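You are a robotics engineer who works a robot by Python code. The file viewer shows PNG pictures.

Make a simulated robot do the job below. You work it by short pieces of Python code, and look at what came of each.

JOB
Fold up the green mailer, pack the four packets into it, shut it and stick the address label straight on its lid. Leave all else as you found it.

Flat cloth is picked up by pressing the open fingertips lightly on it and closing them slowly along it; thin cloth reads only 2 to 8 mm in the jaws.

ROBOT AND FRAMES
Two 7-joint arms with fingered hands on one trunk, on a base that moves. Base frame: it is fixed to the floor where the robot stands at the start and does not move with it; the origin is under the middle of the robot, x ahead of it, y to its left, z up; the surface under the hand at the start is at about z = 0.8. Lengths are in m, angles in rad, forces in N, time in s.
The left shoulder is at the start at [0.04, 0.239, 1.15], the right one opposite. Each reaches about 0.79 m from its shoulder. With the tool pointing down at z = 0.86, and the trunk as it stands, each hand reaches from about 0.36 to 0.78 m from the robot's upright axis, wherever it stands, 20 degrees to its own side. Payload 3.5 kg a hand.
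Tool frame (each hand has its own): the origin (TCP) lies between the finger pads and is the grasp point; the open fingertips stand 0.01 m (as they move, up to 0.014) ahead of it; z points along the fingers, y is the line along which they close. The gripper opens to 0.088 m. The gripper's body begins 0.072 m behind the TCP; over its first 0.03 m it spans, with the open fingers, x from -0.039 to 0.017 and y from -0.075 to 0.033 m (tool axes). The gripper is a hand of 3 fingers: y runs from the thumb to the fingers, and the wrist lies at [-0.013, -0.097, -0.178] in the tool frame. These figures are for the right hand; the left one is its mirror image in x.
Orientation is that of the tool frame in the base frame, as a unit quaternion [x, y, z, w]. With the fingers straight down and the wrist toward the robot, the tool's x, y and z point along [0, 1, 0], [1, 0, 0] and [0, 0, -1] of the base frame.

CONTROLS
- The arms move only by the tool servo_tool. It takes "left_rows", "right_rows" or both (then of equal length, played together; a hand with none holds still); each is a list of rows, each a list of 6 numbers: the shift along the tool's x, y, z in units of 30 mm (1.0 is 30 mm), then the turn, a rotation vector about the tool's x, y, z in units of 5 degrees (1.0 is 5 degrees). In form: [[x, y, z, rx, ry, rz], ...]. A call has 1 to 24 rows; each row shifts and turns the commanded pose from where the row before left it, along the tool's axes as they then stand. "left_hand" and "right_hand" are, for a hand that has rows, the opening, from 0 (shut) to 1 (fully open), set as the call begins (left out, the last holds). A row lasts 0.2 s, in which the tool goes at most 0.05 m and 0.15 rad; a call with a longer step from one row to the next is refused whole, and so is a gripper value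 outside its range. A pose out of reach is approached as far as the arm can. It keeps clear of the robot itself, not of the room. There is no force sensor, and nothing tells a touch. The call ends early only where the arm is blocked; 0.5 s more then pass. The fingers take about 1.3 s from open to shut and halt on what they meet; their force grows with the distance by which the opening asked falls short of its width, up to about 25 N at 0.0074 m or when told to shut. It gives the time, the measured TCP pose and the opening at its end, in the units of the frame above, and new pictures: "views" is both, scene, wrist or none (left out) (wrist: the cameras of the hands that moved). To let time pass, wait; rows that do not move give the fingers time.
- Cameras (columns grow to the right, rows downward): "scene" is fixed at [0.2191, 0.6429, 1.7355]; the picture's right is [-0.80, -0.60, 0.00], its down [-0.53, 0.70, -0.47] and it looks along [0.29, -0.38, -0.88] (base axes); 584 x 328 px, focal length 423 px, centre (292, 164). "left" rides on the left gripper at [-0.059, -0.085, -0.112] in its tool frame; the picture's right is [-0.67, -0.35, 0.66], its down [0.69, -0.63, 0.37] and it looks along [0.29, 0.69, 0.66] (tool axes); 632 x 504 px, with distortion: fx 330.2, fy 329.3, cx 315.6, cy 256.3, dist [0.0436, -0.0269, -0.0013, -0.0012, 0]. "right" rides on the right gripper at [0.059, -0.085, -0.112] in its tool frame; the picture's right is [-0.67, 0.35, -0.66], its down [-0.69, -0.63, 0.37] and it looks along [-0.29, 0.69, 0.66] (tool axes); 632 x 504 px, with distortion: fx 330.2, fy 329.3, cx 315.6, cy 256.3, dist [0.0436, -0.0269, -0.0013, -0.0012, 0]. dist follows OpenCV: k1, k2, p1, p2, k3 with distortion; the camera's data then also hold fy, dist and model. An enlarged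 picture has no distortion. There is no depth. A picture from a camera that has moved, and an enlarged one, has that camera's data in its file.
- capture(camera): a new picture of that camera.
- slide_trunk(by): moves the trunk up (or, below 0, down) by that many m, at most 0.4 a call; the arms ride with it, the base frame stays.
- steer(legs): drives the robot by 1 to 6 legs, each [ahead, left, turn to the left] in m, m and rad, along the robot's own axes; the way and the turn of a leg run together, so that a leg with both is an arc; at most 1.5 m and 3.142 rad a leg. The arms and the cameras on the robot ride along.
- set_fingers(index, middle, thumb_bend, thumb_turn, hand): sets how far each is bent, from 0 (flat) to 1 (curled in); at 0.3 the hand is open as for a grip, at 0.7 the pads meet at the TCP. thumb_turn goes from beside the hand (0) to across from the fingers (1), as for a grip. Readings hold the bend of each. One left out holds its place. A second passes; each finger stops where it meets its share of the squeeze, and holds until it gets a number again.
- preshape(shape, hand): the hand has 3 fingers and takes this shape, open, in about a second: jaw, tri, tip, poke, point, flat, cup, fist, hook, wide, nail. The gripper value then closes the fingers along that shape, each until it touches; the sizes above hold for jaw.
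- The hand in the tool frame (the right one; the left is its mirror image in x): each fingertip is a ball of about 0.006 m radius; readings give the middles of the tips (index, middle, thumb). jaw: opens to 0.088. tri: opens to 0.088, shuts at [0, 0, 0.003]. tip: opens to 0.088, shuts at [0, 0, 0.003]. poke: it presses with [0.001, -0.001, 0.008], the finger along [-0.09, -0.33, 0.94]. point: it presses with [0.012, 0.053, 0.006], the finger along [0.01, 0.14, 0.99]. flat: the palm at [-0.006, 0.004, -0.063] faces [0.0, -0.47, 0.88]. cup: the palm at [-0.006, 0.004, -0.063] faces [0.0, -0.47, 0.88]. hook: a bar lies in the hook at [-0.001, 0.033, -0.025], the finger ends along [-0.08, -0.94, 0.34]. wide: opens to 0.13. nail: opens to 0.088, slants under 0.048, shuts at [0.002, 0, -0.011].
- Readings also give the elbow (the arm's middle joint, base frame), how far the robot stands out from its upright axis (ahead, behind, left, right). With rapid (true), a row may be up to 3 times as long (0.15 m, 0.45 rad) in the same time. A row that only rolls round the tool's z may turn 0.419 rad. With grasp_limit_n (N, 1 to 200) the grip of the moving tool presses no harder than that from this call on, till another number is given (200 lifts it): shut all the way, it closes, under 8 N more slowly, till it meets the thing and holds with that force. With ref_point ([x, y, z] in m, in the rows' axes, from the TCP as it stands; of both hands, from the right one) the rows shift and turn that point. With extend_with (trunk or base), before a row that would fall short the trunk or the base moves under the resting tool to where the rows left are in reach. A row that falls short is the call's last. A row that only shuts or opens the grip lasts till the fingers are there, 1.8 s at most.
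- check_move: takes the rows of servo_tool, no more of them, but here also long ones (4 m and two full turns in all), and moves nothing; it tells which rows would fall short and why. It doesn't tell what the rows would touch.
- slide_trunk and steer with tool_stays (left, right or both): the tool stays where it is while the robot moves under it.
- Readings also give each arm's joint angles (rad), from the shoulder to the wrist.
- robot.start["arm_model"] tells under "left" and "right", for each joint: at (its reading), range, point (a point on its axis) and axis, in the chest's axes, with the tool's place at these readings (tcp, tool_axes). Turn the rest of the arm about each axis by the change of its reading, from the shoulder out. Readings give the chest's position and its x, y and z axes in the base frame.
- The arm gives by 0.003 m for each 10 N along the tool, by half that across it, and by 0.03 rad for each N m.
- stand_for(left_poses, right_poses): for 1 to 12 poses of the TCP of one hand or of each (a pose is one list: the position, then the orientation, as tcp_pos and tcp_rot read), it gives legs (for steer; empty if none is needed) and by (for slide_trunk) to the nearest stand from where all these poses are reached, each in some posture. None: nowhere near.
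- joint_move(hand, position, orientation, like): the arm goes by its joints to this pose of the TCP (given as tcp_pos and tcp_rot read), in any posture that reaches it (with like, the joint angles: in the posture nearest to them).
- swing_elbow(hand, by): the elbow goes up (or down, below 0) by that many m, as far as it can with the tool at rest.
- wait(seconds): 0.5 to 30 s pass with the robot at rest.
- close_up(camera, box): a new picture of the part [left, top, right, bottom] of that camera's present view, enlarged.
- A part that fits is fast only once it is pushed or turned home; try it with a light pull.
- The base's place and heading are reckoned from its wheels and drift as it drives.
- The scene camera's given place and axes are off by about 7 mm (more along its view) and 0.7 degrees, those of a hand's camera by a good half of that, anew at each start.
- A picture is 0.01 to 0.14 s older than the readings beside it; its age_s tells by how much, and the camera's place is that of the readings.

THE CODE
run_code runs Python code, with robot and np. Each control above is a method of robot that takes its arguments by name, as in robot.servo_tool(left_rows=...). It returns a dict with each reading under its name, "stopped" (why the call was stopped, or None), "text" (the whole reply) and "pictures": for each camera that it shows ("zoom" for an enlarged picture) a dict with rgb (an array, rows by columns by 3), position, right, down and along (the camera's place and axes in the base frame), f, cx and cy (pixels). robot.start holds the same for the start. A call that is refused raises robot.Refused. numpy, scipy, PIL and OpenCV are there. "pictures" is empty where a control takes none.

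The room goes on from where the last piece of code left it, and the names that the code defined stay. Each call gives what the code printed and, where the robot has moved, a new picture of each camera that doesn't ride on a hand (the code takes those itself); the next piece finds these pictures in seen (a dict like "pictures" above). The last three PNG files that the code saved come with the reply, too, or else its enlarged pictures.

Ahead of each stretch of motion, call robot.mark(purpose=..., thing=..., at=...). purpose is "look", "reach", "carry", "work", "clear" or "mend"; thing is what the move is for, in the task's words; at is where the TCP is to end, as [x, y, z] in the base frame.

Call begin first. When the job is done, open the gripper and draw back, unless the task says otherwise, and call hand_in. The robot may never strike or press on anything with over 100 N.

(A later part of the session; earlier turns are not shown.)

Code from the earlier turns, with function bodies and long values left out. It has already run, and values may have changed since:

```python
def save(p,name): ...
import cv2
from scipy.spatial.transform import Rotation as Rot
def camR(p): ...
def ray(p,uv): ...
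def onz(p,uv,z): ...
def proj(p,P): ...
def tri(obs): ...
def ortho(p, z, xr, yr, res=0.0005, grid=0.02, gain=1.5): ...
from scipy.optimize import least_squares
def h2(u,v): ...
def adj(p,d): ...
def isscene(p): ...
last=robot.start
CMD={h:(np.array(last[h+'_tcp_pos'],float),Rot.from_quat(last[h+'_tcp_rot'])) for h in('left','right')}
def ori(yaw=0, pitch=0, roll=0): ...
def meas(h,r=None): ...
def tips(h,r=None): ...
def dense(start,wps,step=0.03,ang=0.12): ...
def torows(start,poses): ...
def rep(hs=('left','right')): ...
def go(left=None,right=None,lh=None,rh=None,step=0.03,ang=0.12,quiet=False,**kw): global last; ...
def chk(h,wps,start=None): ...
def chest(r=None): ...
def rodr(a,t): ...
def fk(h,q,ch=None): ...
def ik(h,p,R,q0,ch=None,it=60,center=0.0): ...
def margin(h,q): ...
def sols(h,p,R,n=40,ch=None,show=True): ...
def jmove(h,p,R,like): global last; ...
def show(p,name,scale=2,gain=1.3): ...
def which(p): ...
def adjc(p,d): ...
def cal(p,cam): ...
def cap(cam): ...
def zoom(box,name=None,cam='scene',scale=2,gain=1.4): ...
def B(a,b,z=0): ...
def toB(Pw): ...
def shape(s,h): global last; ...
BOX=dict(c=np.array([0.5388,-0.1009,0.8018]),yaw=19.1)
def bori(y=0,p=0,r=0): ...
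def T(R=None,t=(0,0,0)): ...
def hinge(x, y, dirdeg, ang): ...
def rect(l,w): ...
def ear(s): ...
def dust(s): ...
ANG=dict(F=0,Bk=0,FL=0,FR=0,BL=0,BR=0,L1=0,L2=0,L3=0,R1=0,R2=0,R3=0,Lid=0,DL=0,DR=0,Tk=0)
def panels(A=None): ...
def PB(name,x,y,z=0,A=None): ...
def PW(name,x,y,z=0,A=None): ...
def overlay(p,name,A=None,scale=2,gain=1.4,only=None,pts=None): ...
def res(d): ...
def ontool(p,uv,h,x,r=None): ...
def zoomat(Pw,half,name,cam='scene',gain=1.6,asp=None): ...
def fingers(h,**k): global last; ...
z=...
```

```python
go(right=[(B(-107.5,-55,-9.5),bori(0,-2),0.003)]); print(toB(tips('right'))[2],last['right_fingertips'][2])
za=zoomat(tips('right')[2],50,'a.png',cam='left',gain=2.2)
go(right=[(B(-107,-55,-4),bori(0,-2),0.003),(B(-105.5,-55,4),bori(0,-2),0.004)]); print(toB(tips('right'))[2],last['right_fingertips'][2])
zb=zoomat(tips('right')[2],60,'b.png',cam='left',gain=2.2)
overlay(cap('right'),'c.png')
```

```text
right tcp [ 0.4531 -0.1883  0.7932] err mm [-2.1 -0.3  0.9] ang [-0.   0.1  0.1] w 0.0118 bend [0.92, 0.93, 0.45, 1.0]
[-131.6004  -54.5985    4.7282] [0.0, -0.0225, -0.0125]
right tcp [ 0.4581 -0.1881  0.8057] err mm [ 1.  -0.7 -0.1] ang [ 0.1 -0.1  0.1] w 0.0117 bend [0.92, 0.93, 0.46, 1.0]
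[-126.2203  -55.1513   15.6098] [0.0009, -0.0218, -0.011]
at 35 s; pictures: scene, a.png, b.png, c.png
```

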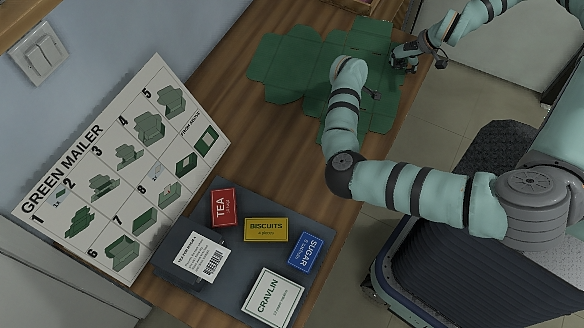

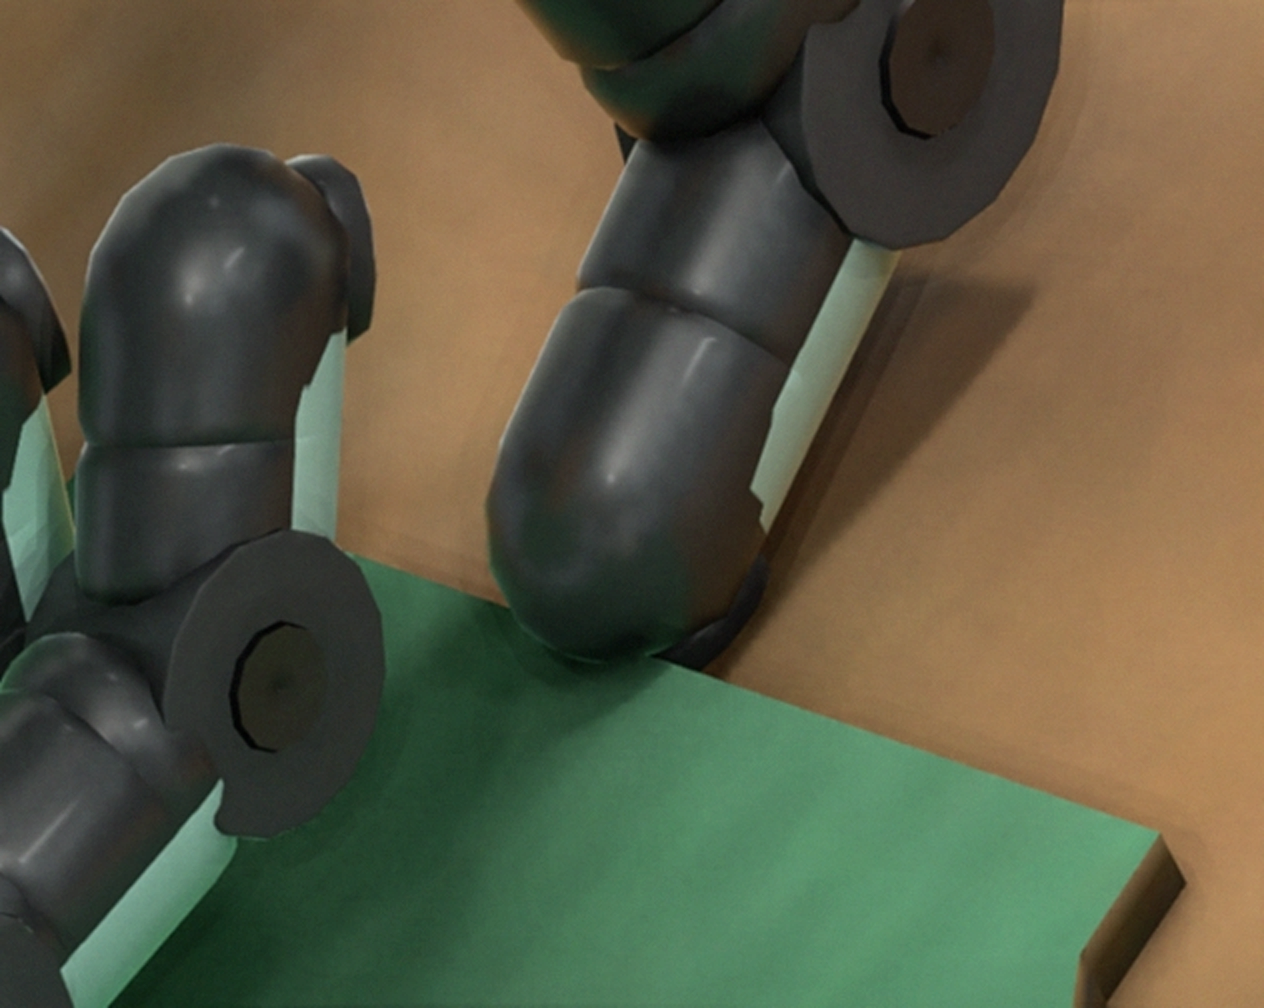

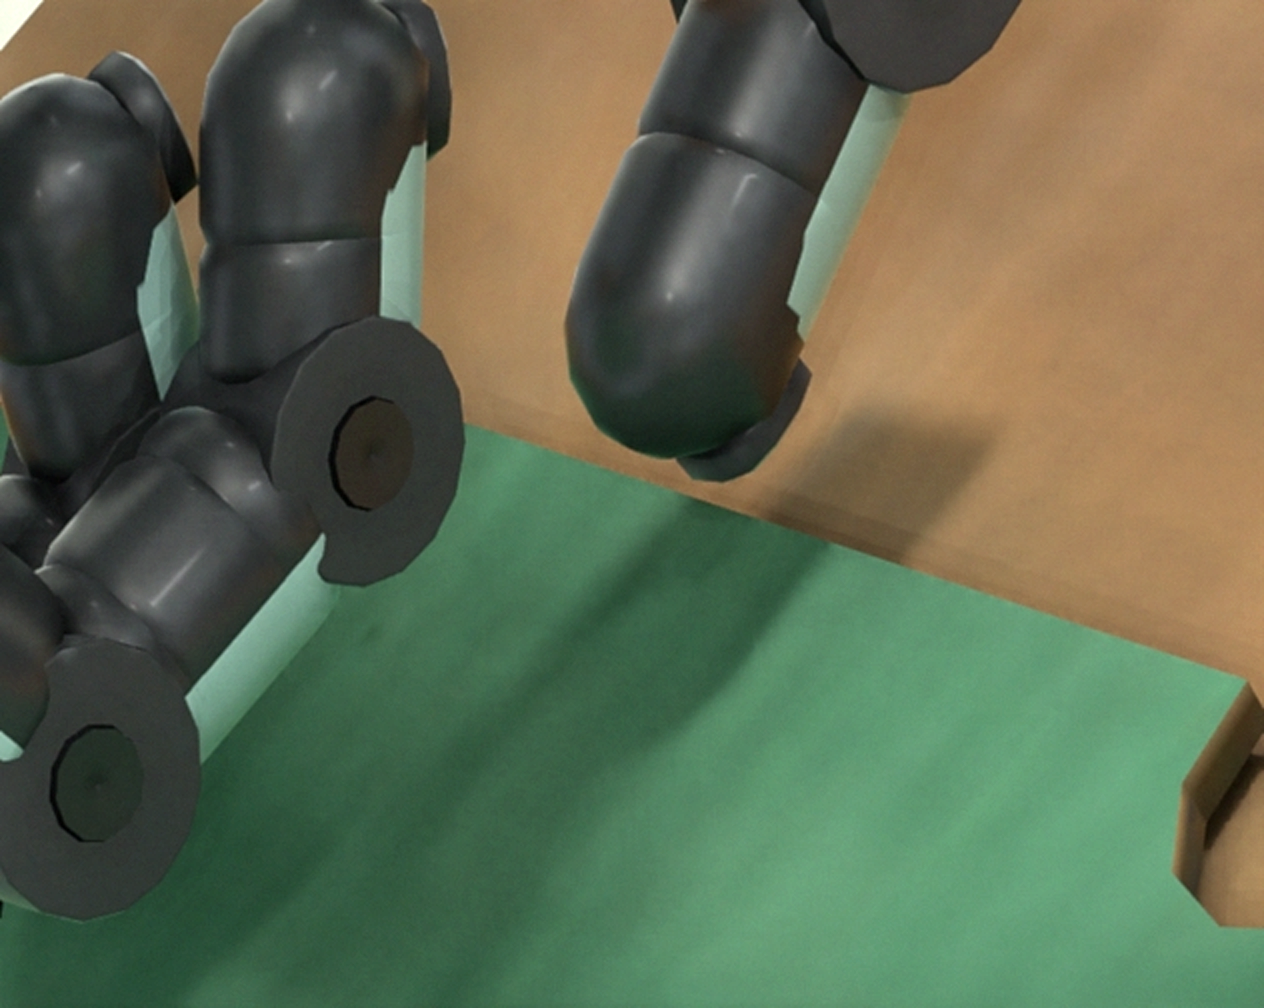

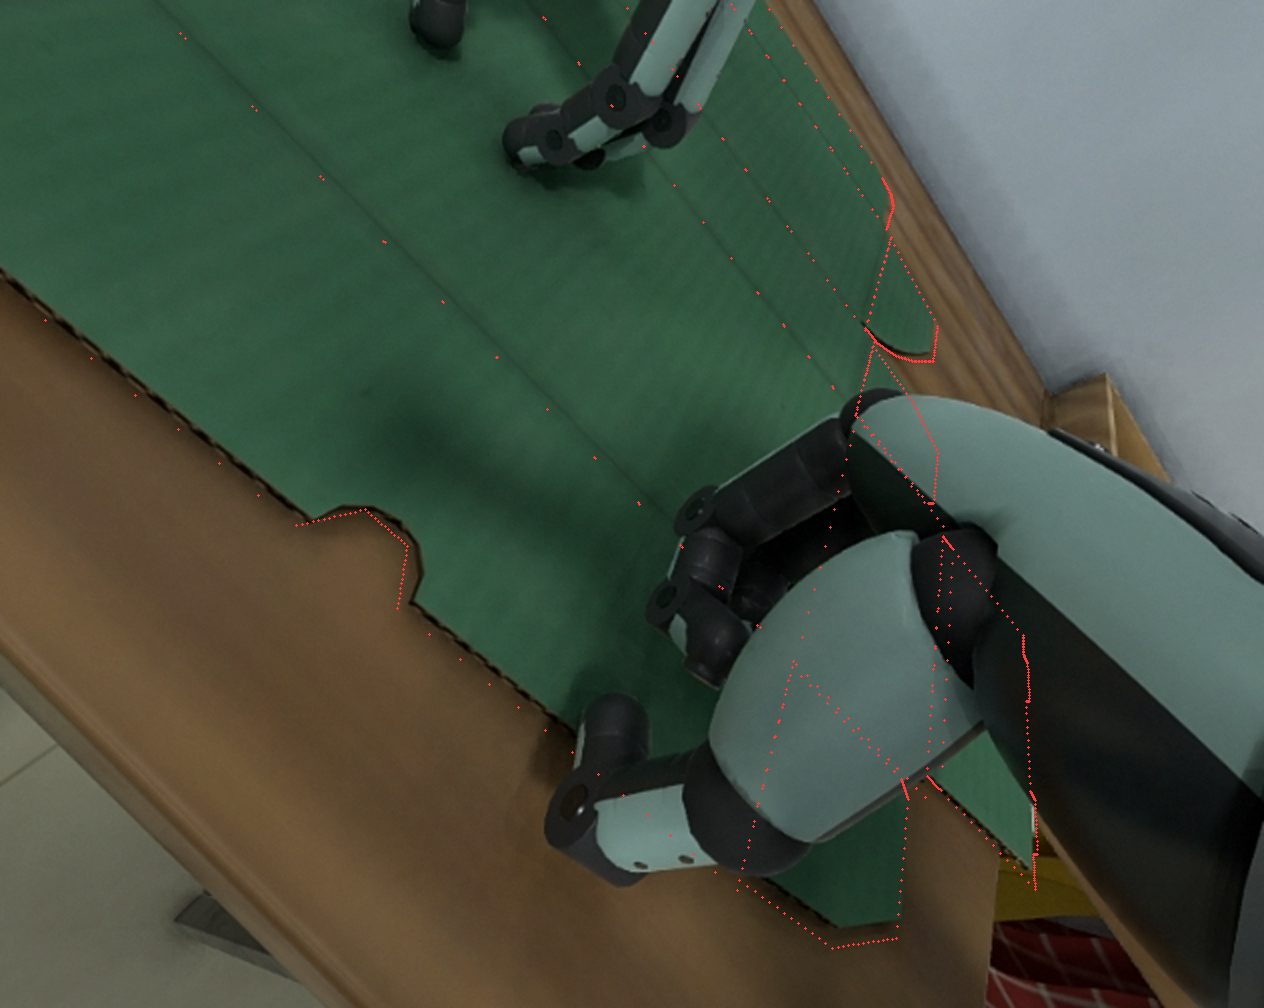

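```python
from scipy.ndimage import map_coordinates
def edge_samples(only=None,sp=8):
    S=[]
    for k,(M,poly) in panels().items():
        if k=='base' or (only and k not in only): continue
        poly=np.array(poly,float); area=0.5*np.sum(poly[:,0]*np.roll(poly[:,1],-1)-poly[:,1]*np.roll(poly[:,0],-1))
        for i in range(len(poly)):
            a,b=poly[i],poly[(i+1)%len(poly)]; L=np.linalg.norm(b-a)
            if L<15 or (a[0]==0 and b[0]==0): continue
            if k in('DL','DR') and min(a[0],b[0])<50 and max(abs(a[1]),abs(b[1]))<60: continue
            n=np.array([(b-a)[1],-(b-a)[0]])/L*np.sign(area)
            for t in np.arange(4,L-3,sp): S.append((k,a+(b-a)*t/L,n))
    return S
def fit(pics,free=('x','y','yaw'),only=None,rng=(20,10,5),apply=True):
    S=edge_samples(only); box0=dict(c=BOX['c'].copy(),yaw=BOX['yaw']); A0=dict(ANG)
    def pts(x,off=0):
        d=dict(zip(free,x)); A={k:A0[k]+d.get(k,0) for k in A0}; Pn=panels(A)
        Q=np.array([(Pn[k][0]@np.r_[p+n*off,0,1])[:3] for k,p,n in S])/1000
        return box0['c']+np.array([d.get('x',0),d.get('y',0),d.get('z',0)])/1000+Rot.from_euler('z',box0['yaw']+d.get('yaw',0),degrees=True).apply(Q)
    x=np.zeros(len(free))
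    for r in rng:
        M=[]
        for p in pics:
            im=cv2.GaussianBlur(p['rgb'].astype(np.float32),(0,0),0.7); H,W=im.shape[:2]; br=(im[...,0]-im[...,1])/(im.sum(2)/3+8)
            u=proj(p,pts(x)); u2=proj(p,pts(x,1.0)); tang=np.array([[-n[1],n[0]] for k,q,n in S])
            N=u2-u; sc=np.linalg.norm(N,axis=1); N=N/np.maximum(sc,1e-6)[:,None]; ts=np.arange(-r-4,r+4.01,0.5); ii=[];tg=[]
            for i in range(len(S)):
                L=u[i]+ts[:,None]*N[i]
                if L.min()<1 or L[:,0].max()>W-2 or L[:,1].max()>H-2 or sc[i]<0.2: continue
                v=map_coordinates(br,[L[:,1],L[:,0]],order=1); best=None
                for j in range(8,len(ts)-9):
                    if v[j]<-0.08<=v[j+1] and v[j-8:j-3].max()<-0.22 and v[j+5:j+9].mean()>0.08:
                        t=ts[j]+0.5*(-0.08-v[j])/(v[j+1]-v[j])
                        if best is None or abs(t)<abs(best): best=t
                if best is not None: ii.append(i); tg.append(u[i]+best*N[i])
            if ii: M.append((p,np.array(ii),np.array(tg),N[ii],sc[ii]))
        def res(x):
            Q=pts(x); return np.concatenate([(((proj(p,Q[ii]).reshape(-1,2)-tg)*N).sum(1))/np.maximum(sc,1.0) for p,ii,tg,N,sc in M]+[x*0.01])
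        s=least_squares(res,x,loss='cauchy',f_scale=0.7); x=s.x
    d=dict(zip(free,x.round(2))); print('fit',d,'n',[len(m[1]) for m in M],'med',np.median(np.abs(s.fun)).round(2))
    if apply:
        BOX['c']=box0['c']+np.array([d.get('x',0),d.get('y',0),d.get('z',0)])/1000; BOX['yaw']=box0['yaw']+d.get('yaw',0)
        for k in ANG: ANG[k]=A0[k]+d.get(k,0)
        print(BOX)
    return d
vr=cap('right'); vl=cap('left'); zs=zoom([240,0,440,160])
for ps_ in ([vr],[vl],[zs]): fit(ps_,('x','y','yaw','F'),apply=False)
fit([vr,vl,zs],('x','y','yaw','F'))
overlay(vr,'a.png'); overlay(vl,'b.png')
```

```text
fit {'x': np.float64(1.58), 'y': np.float64(2.0), 'yaw': np.float64(0.81), 'F': np.float64(1.41)} n [63] med 0.12
fit {'x': np.float64(-7.62), 'y': np.float64(-0.16), 'yaw': np.float64(3.18), 'F': np.float64(-8.89)} n [25] med 0.33
fit {'x': np.float64(2.75), 'y': np.float64(2.02), 'yaw': np.float64(0.96), 'F': np.float64(1.16)} n [152] med 0.32
fit {'x': np.float64(2.32), 'y': np.float64(1.99), 'yaw': np.float64(0.89), 'F': np.float64(0.62)} n [61, 44, 152] med 0.38
{'c': array([ 0.5411, -0.0989,  0.8018]), 'yaw': np.float64(19.990000000000002)}
at 35 s; pictures: a.png, b.png
```

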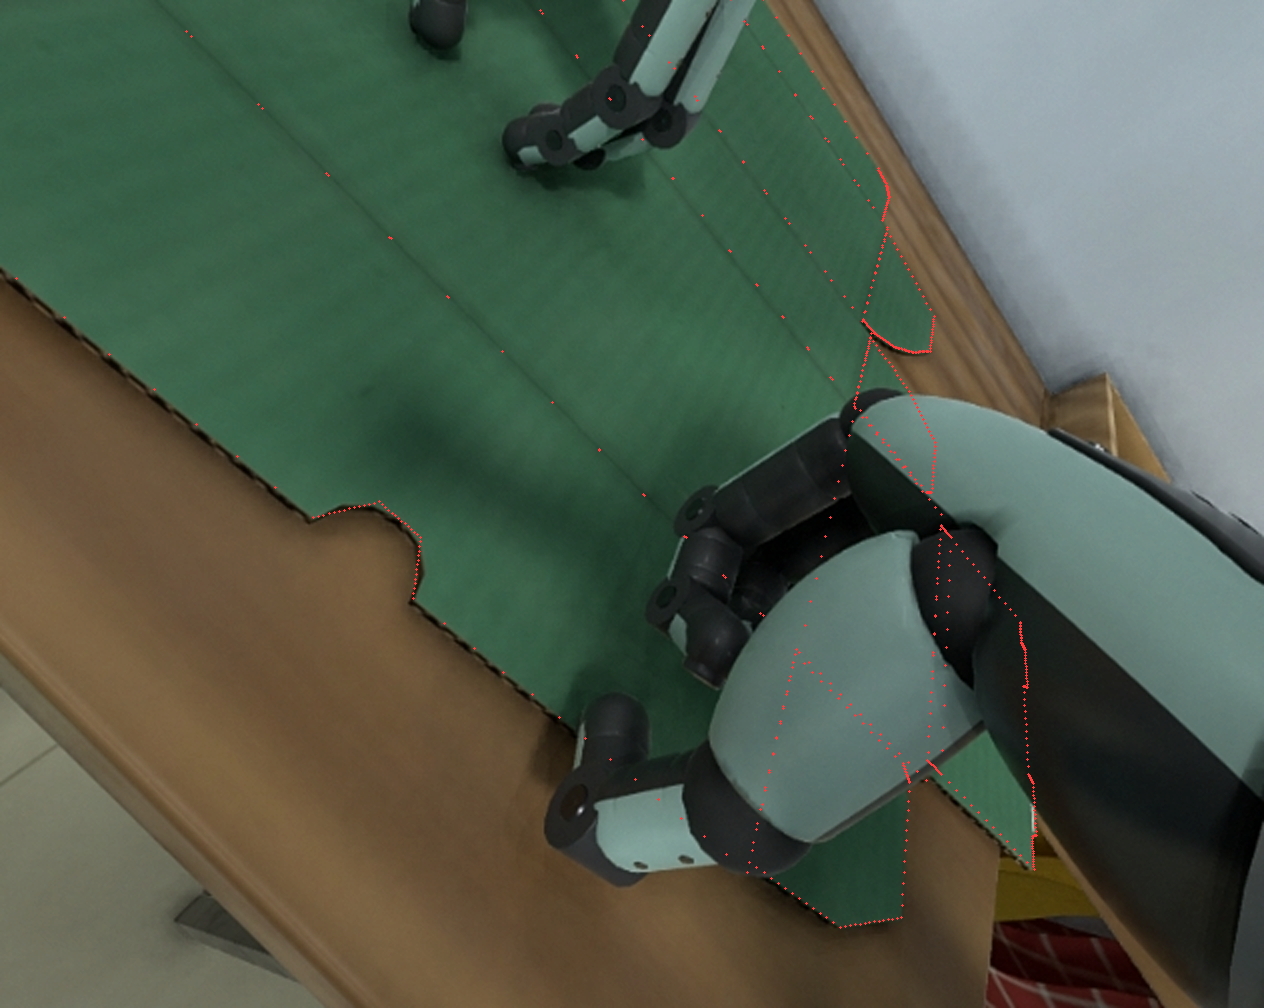

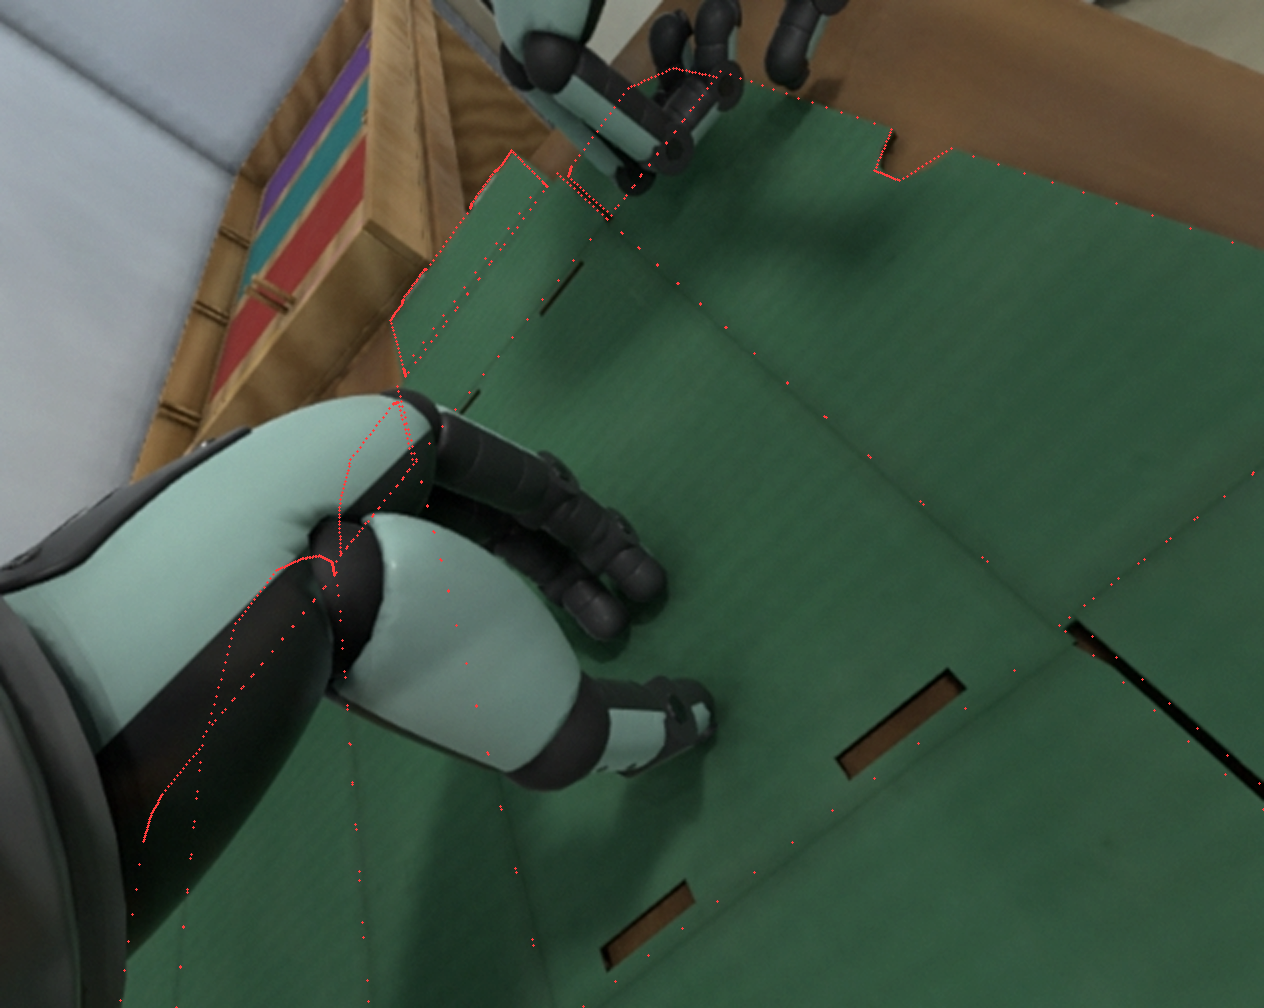

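```python
ANG['F']=0
robot.mark(purpose='mend',thing='front wall of the green mailer',at=B(-112,-68,-9).tolist())
go(left=[(B(0,58,20),bori(-90)),(B(0,22,18),bori(-90,-1.5),0.012),(B(0,22,17),bori(-90,-1.5)),(B(0,22,16),bori(-90,-1.5))],lh=1.0,
   right=[(B(-118,-68,2),bori(0,-2),0.01)])
go(left=[(B(0,22,6),bori(-90,-1.5),0.005)],right=[(B(-117,-68,-9),bori(0,-2),0.005)])
print(toB(tips('left')),toB(tips('right'))[2],last['right_fingertips'][2])
vr=cap('right'); vl=cap('left'); fit([vr],('x','y','yaw'),apply=False)
overlay(vr,'a.png'); overlay(vl,'b.png')
```

```text
left tcp [ 0.533  -0.0795  0.8179] err mm [-0.6 -1.3  0.1] ang [-0.1 -0.   0. ] w 0.082 bend [0.31, 0.3, 0.34, 0.97]
right tcp [ 0.4548 -0.2051  0.8036] err mm [ 1.3 -1.9 -0.2] ang [-0.1  0.  -0.4] w 0.0117 bend [0.92, 0.93, 0.46, 1.0]
left tcp [ 0.5346 -0.0774  0.812 ] err mm [1.  0.8 4.2] ang [-1.  -0.4  0. ] w 0.0808 bend [0.31, 0.31, 0.34, 0.97]
right tcp [ 0.4531 -0.2026  0.7931] err mm [-1.3  0.2  0.3] ang [-0.1  0.  -0.2] w 0.0111 bend [0.92, 0.93, 0.47, 1.0]
[[ -3.5321 -25.3412   7.5169]
 [ 10.6708 -27.9251   6.9162]
 [  0.2891  72.3588   8.2918]] [-138.8038  -66.3696    4.3516] [0.0009, -0.0211, -0.0123]
fit {'x': np.float64(0.56), 'y': np.float64(-1.22), 'yaw': np.float64(0.08)} n [48] med 0.21
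at 41 s; pictures: scene, a.png, b.png
```

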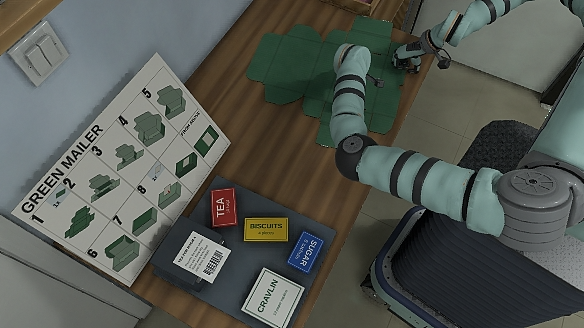

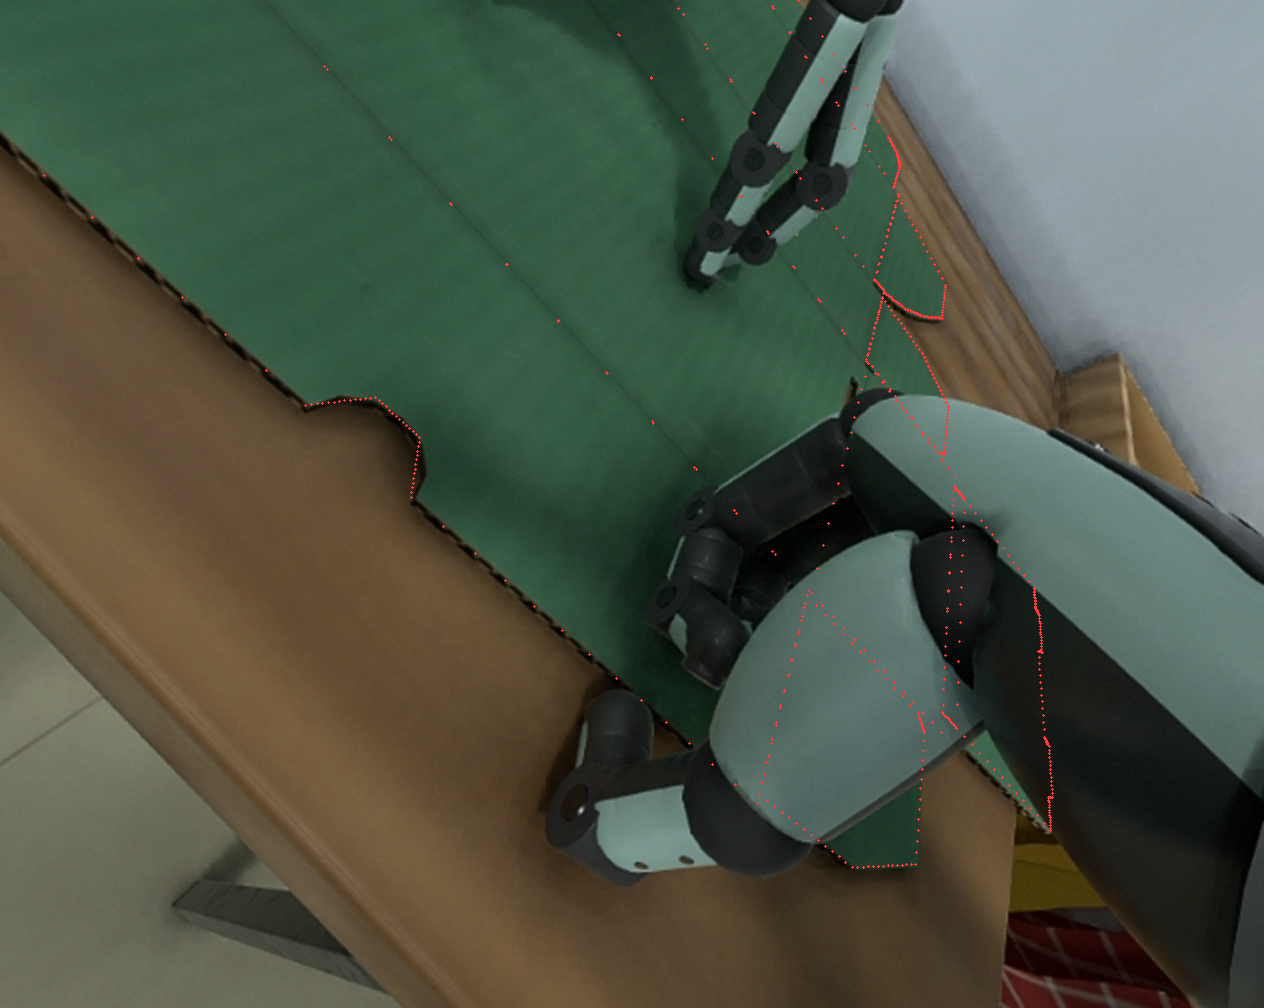

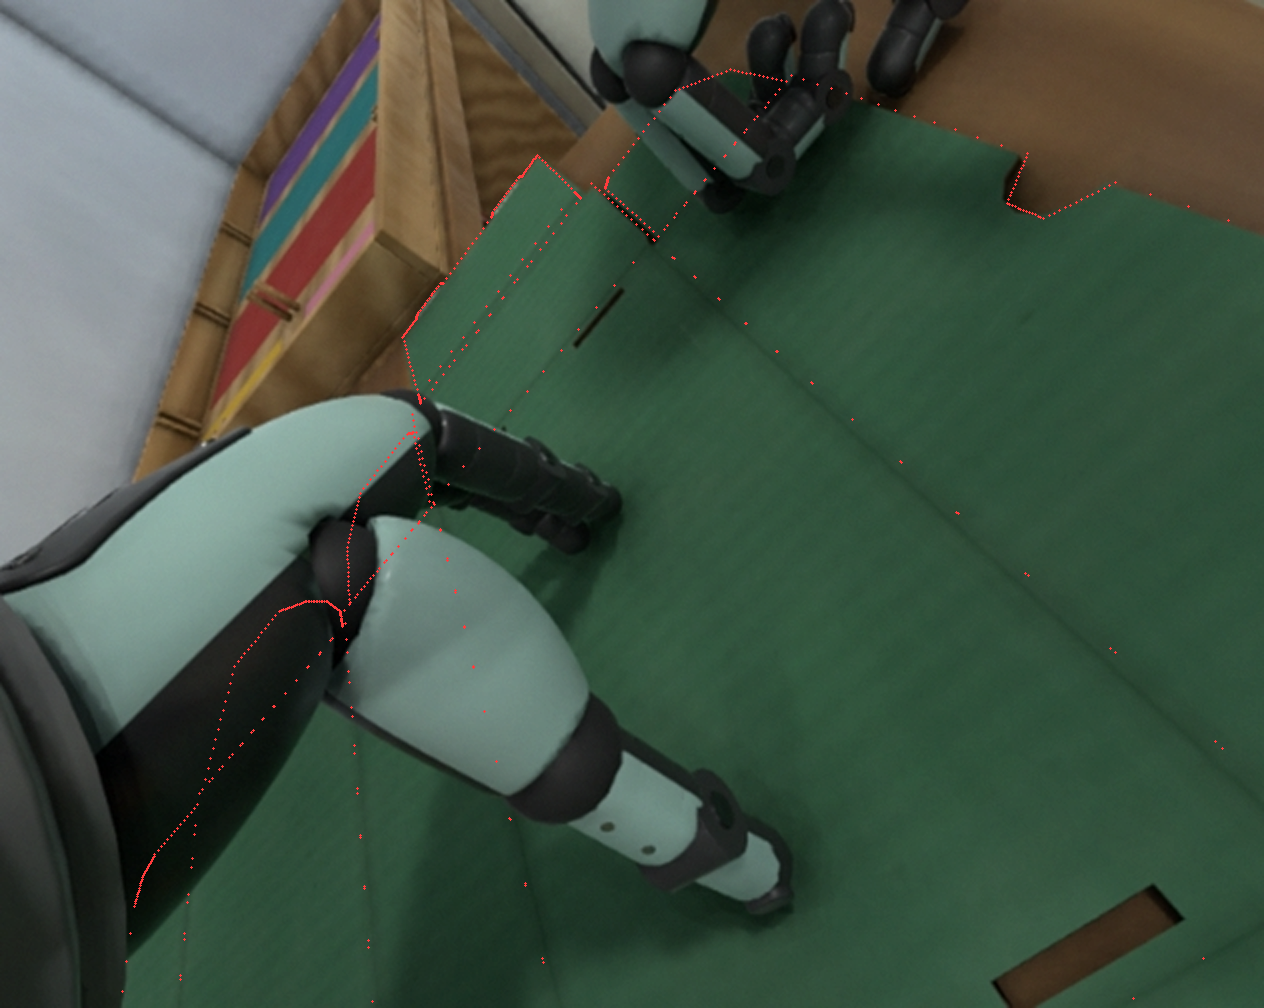

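```python
robot.mark(purpose='work',thing='front wall of the green mailer',at=B(-88,-68,35).tolist())
Rn=bori(0,-2)
def arcN(th,d): 
    t=np.radians(th); r=63.7-d
    return B(-65.5-r*np.cos(t)+19.1-2.5*np.sin(t),-68,r*np.sin(t)-2.5*np.cos(t)-6)
go(left=[(B(0,22,4.5),bori(-90,-2.3))],right=[(B(-107.5,-68,-9),Rn,0.004)]+[(arcN(th,3+th/25),Rn) for th in (3,7,12,18,24,31,38,45)])
print(toB(tips('right'))[2],last['right_fingertips'][2])
vr=cap('right'); vl=cap('left'); show(vr,'a.png'); show(vl,'b.png')
```

```text
left tcp [ 0.5349 -0.0783  0.8129] err mm [ 1.3 -0.1  6.6] ang [-1.1 -0.7  0. ] w 0.0818 bend [0.31, 0.29, 0.34, 0.97]
right tcp [ 0.4798 -0.1928  0.8361] err mm [-0.2  0.7  0.4] ang [ 0.2  0.  -0.3] w 0.0116 bend [0.92, 0.93, 0.46, 1.0]
[-110.6123  -66.2999   46.6181] [0.0009, -0.0213, -0.0116]
at 46 s; pictures: scene, a.png, b.png
```

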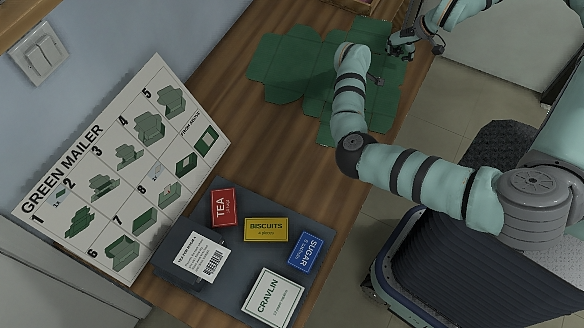

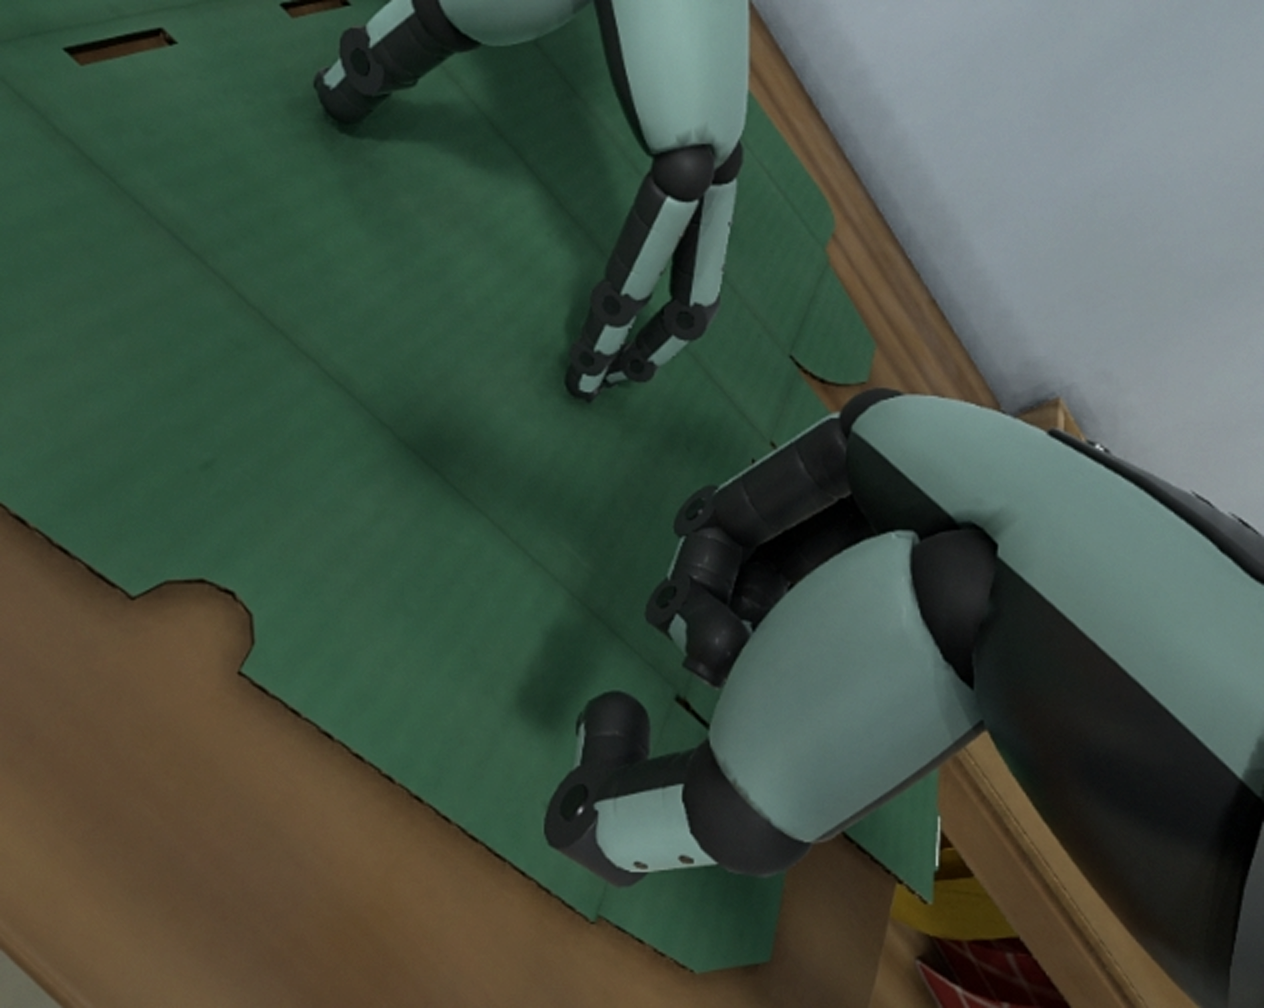

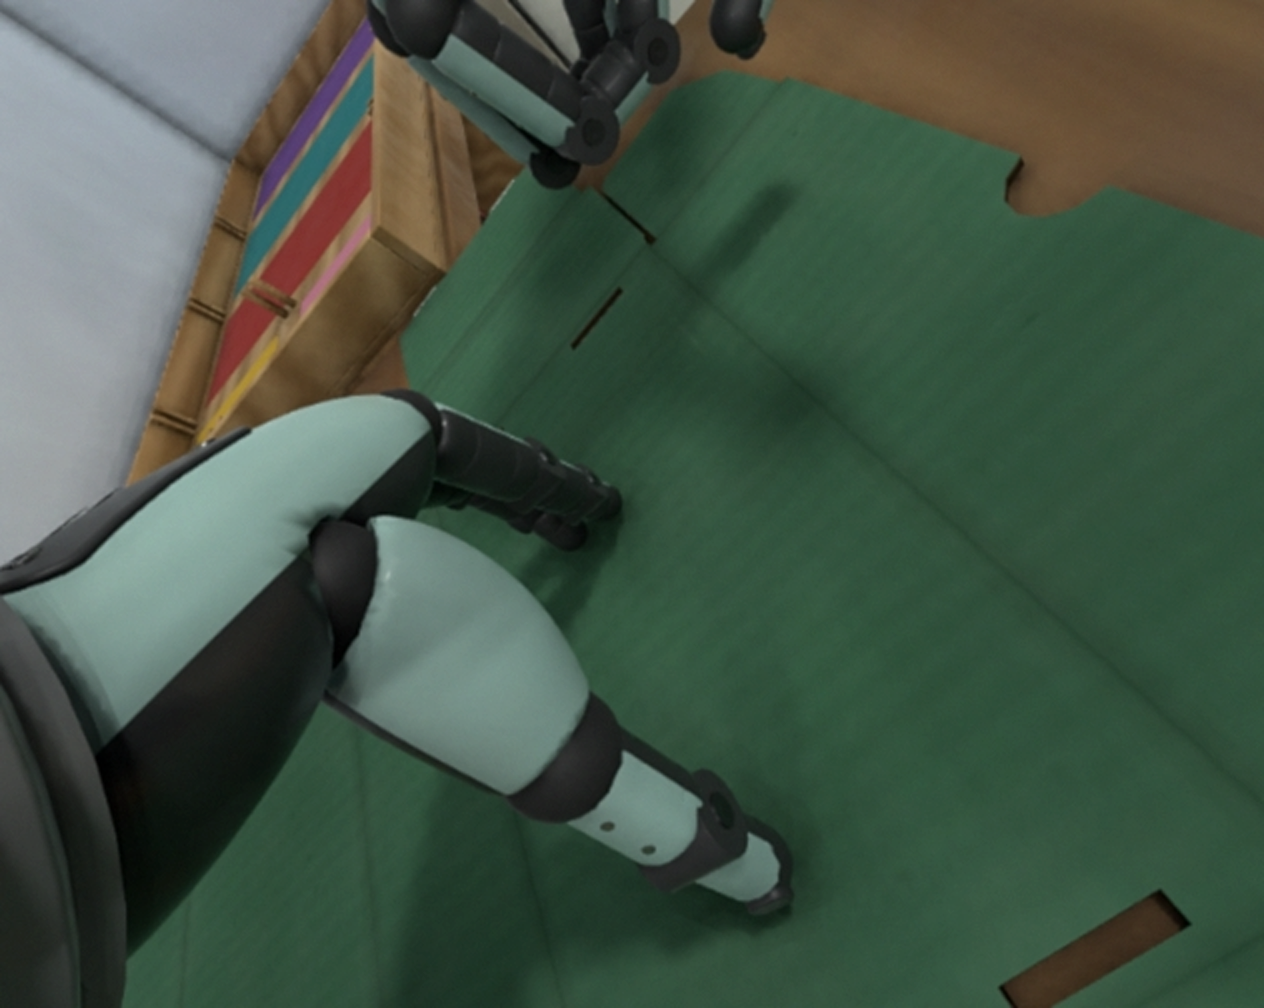

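```python
zs=zoom([360,20,440,150],'c.png')
fit([vr,vl,zs],('x','y','yaw','F'),apply=False)
fit([vr],('x','y','yaw','F'),apply=False)
za=zoomat(B(-129,0,0),55,'a.png',cam='right',gain=1.8)
zb=zoomat(B(-129,0,0),55,'b.png',cam='left',gain=2)
```

```text
fit {'x': np.float64(1.17), 'y': np.float64(-0.2), 'yaw': np.float64(0.14), 'F': np.float64(0.85)} n [64, 44, 88] med 0.4
fit {'x': np.float64(-3.03), 'y': np.float64(5.31), 'yaw': np.float64(-0.69), 'F': np.float64(7.55)} n [66] med 0.43
at 53 s; pictures: c.png, a.png, b.png
```

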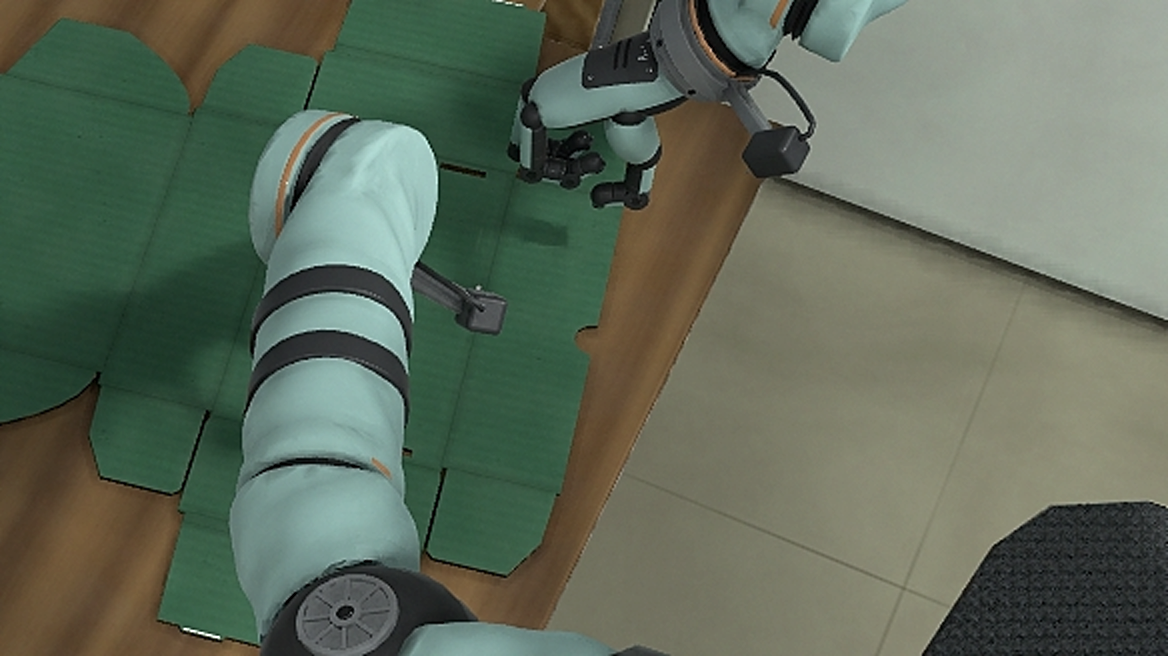

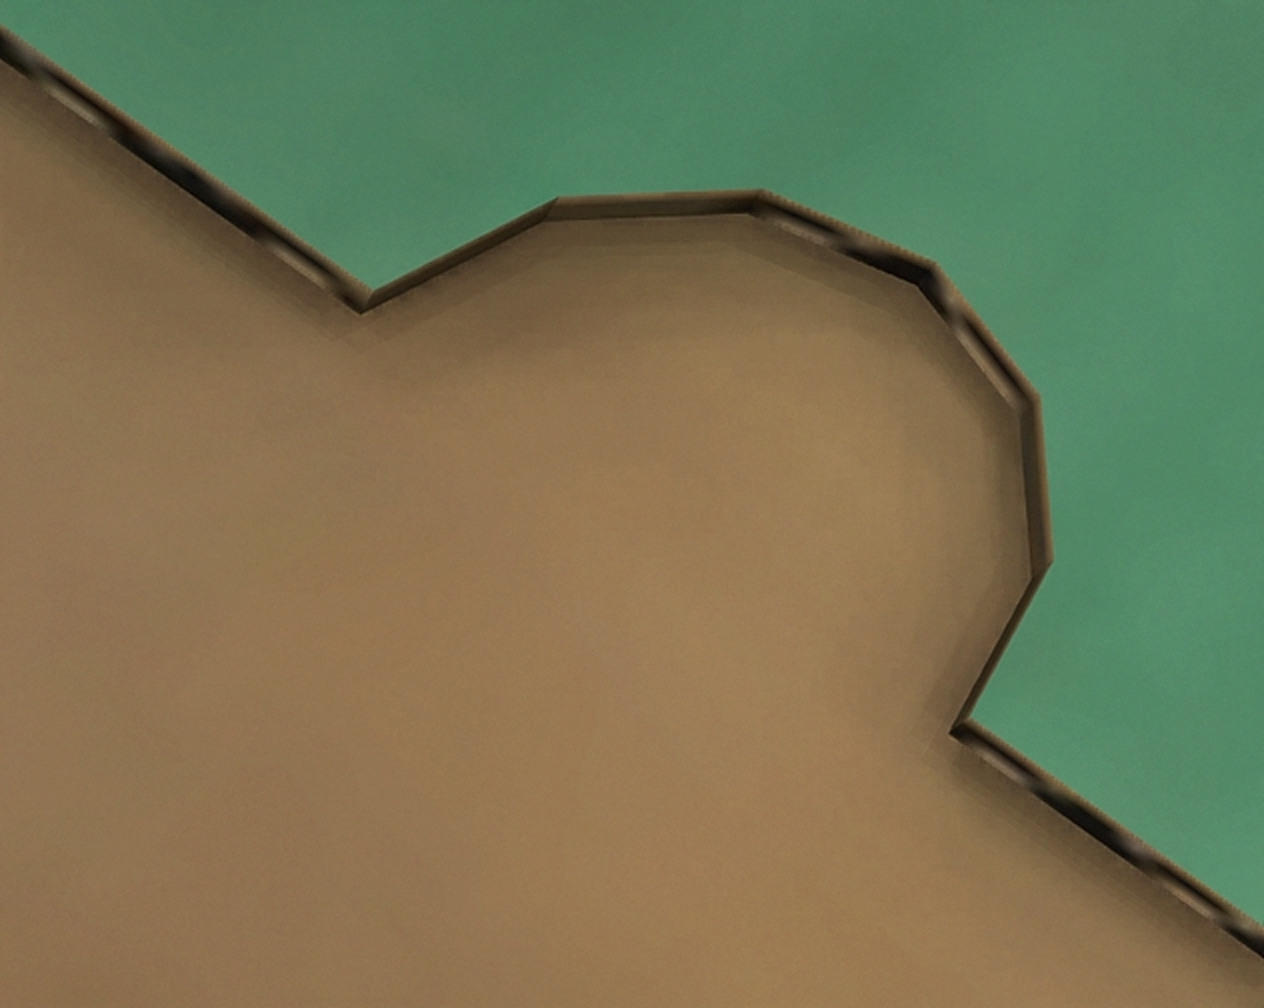

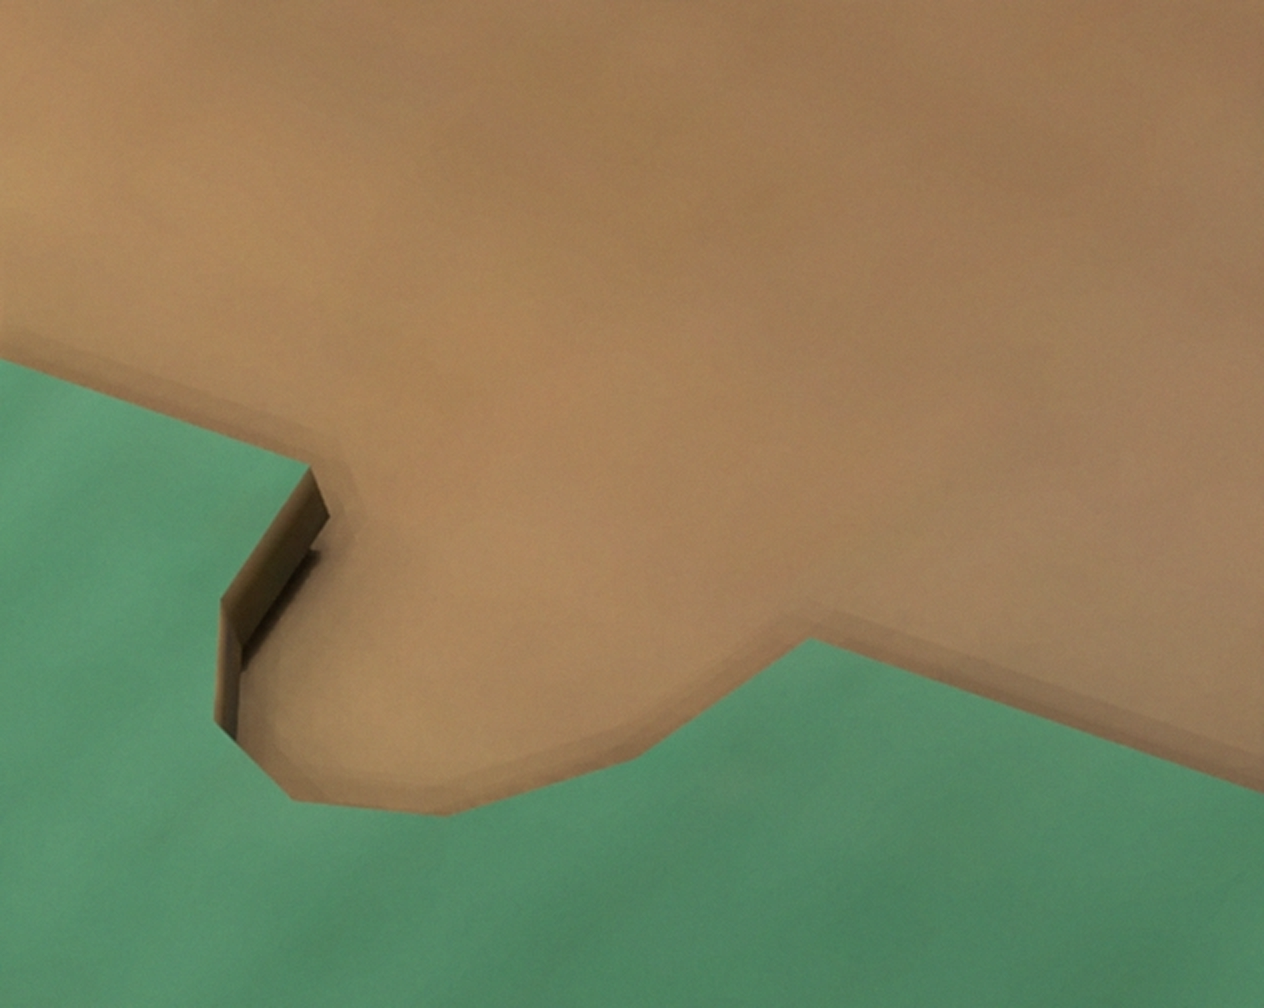

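```python
fit([vr,vl,zs],('x','y','yaw','F'))
robot.mark(purpose='mend',thing='front wall of the green mailer',at=B(-85,-70,0).tolist())
fingers('right',thumb_bend=0.24)
zb=zoomat(tips('right')[2],48,'b.png',gain=1.8)
print(toB(tips('right')))
```

```text
fit {'x': np.float64(1.17), 'y': np.float64(-0.2), 'yaw': np.float64(0.14), 'F': np.float64(0.85)} n [64, 44, 88] med 0.4
{'c': array([ 0.5423, -0.0991,  0.8018]), 'yaw': np.float64(20.130000000000003)}
None [[0.0022, -0.0118, -0.0355], [-0.0074, -0.0032, -0.0387], [-0.0111, -0.0516, -0.0005]] [0.92, 0.93, 0.37, 1.0]
[[-101.3365  -64.4513   69.7861]
 [ -92.7063  -74.126    72.6637]
 [-142.3993  -77.3377   36.1155]]
at 58 s; pictures: scene, b.png
```

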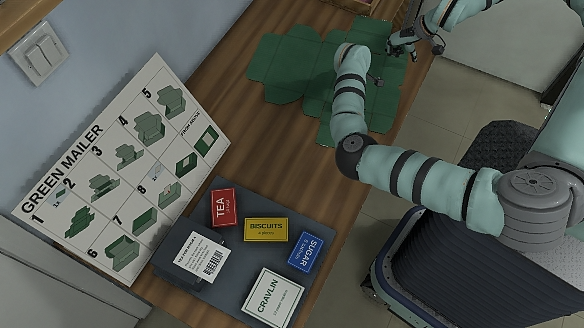

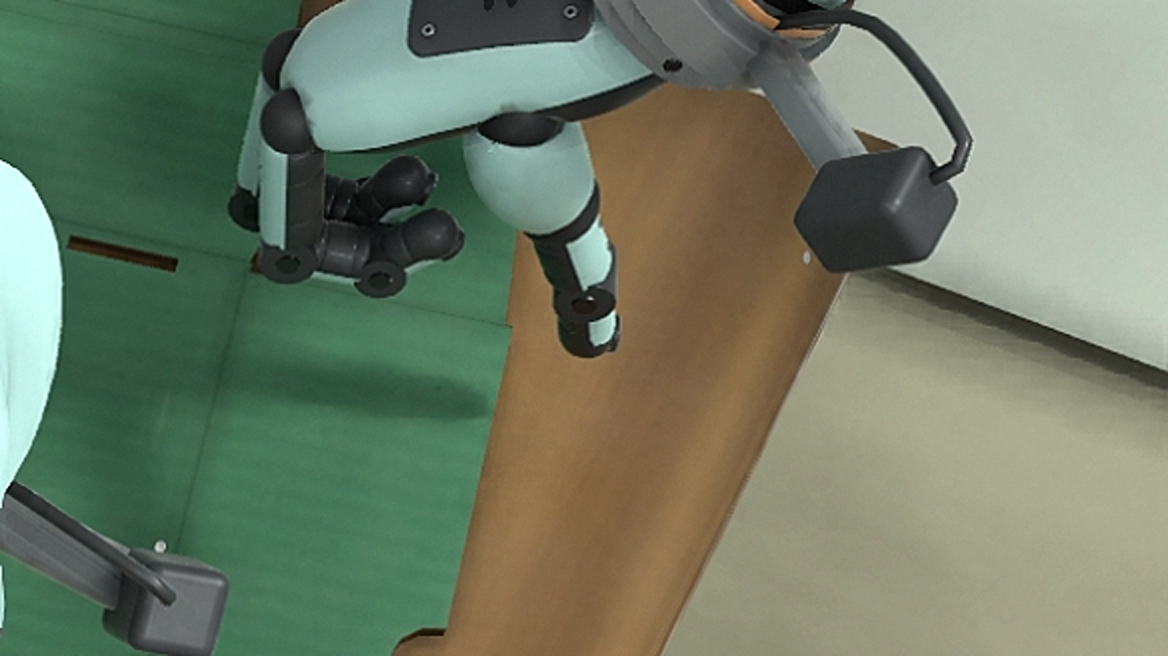

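```python
def at(Pw,R,pt,step=None):
    w=(np.array(Pw)-R.apply(np.array(pt,float)),R)
    return w+(step,) if step else w
TH=np.array(last['right_fingertips'][2]); Rn=bori(0,-6)
go(right=[at(B(-142,-68,20),Rn,TH,0.015),at(B(-141,-68,6),Rn,TH,0.007),at(B(-141,-68,2.5),Rn,TH,0.004)])
print(toB(tips('right'))[2],last['right_fingertips'][2])
za=zoomat(tips('right')[2],50,'a.png',cam='left',gain=2.2)
```

```text
right tcp [ 0.4778 -0.1823  0.7974] err mm [ 0.2  1.1 -1. ] ang [-0.2 -0.1  0.1] w 0.0404 bend [0.92, 0.93, 0.26, 1.0]
[-141.7112  -68.4889    2.6638] [-0.0125, -0.053, -0.0015]
at 64 s; pictures: scene, a.png
```

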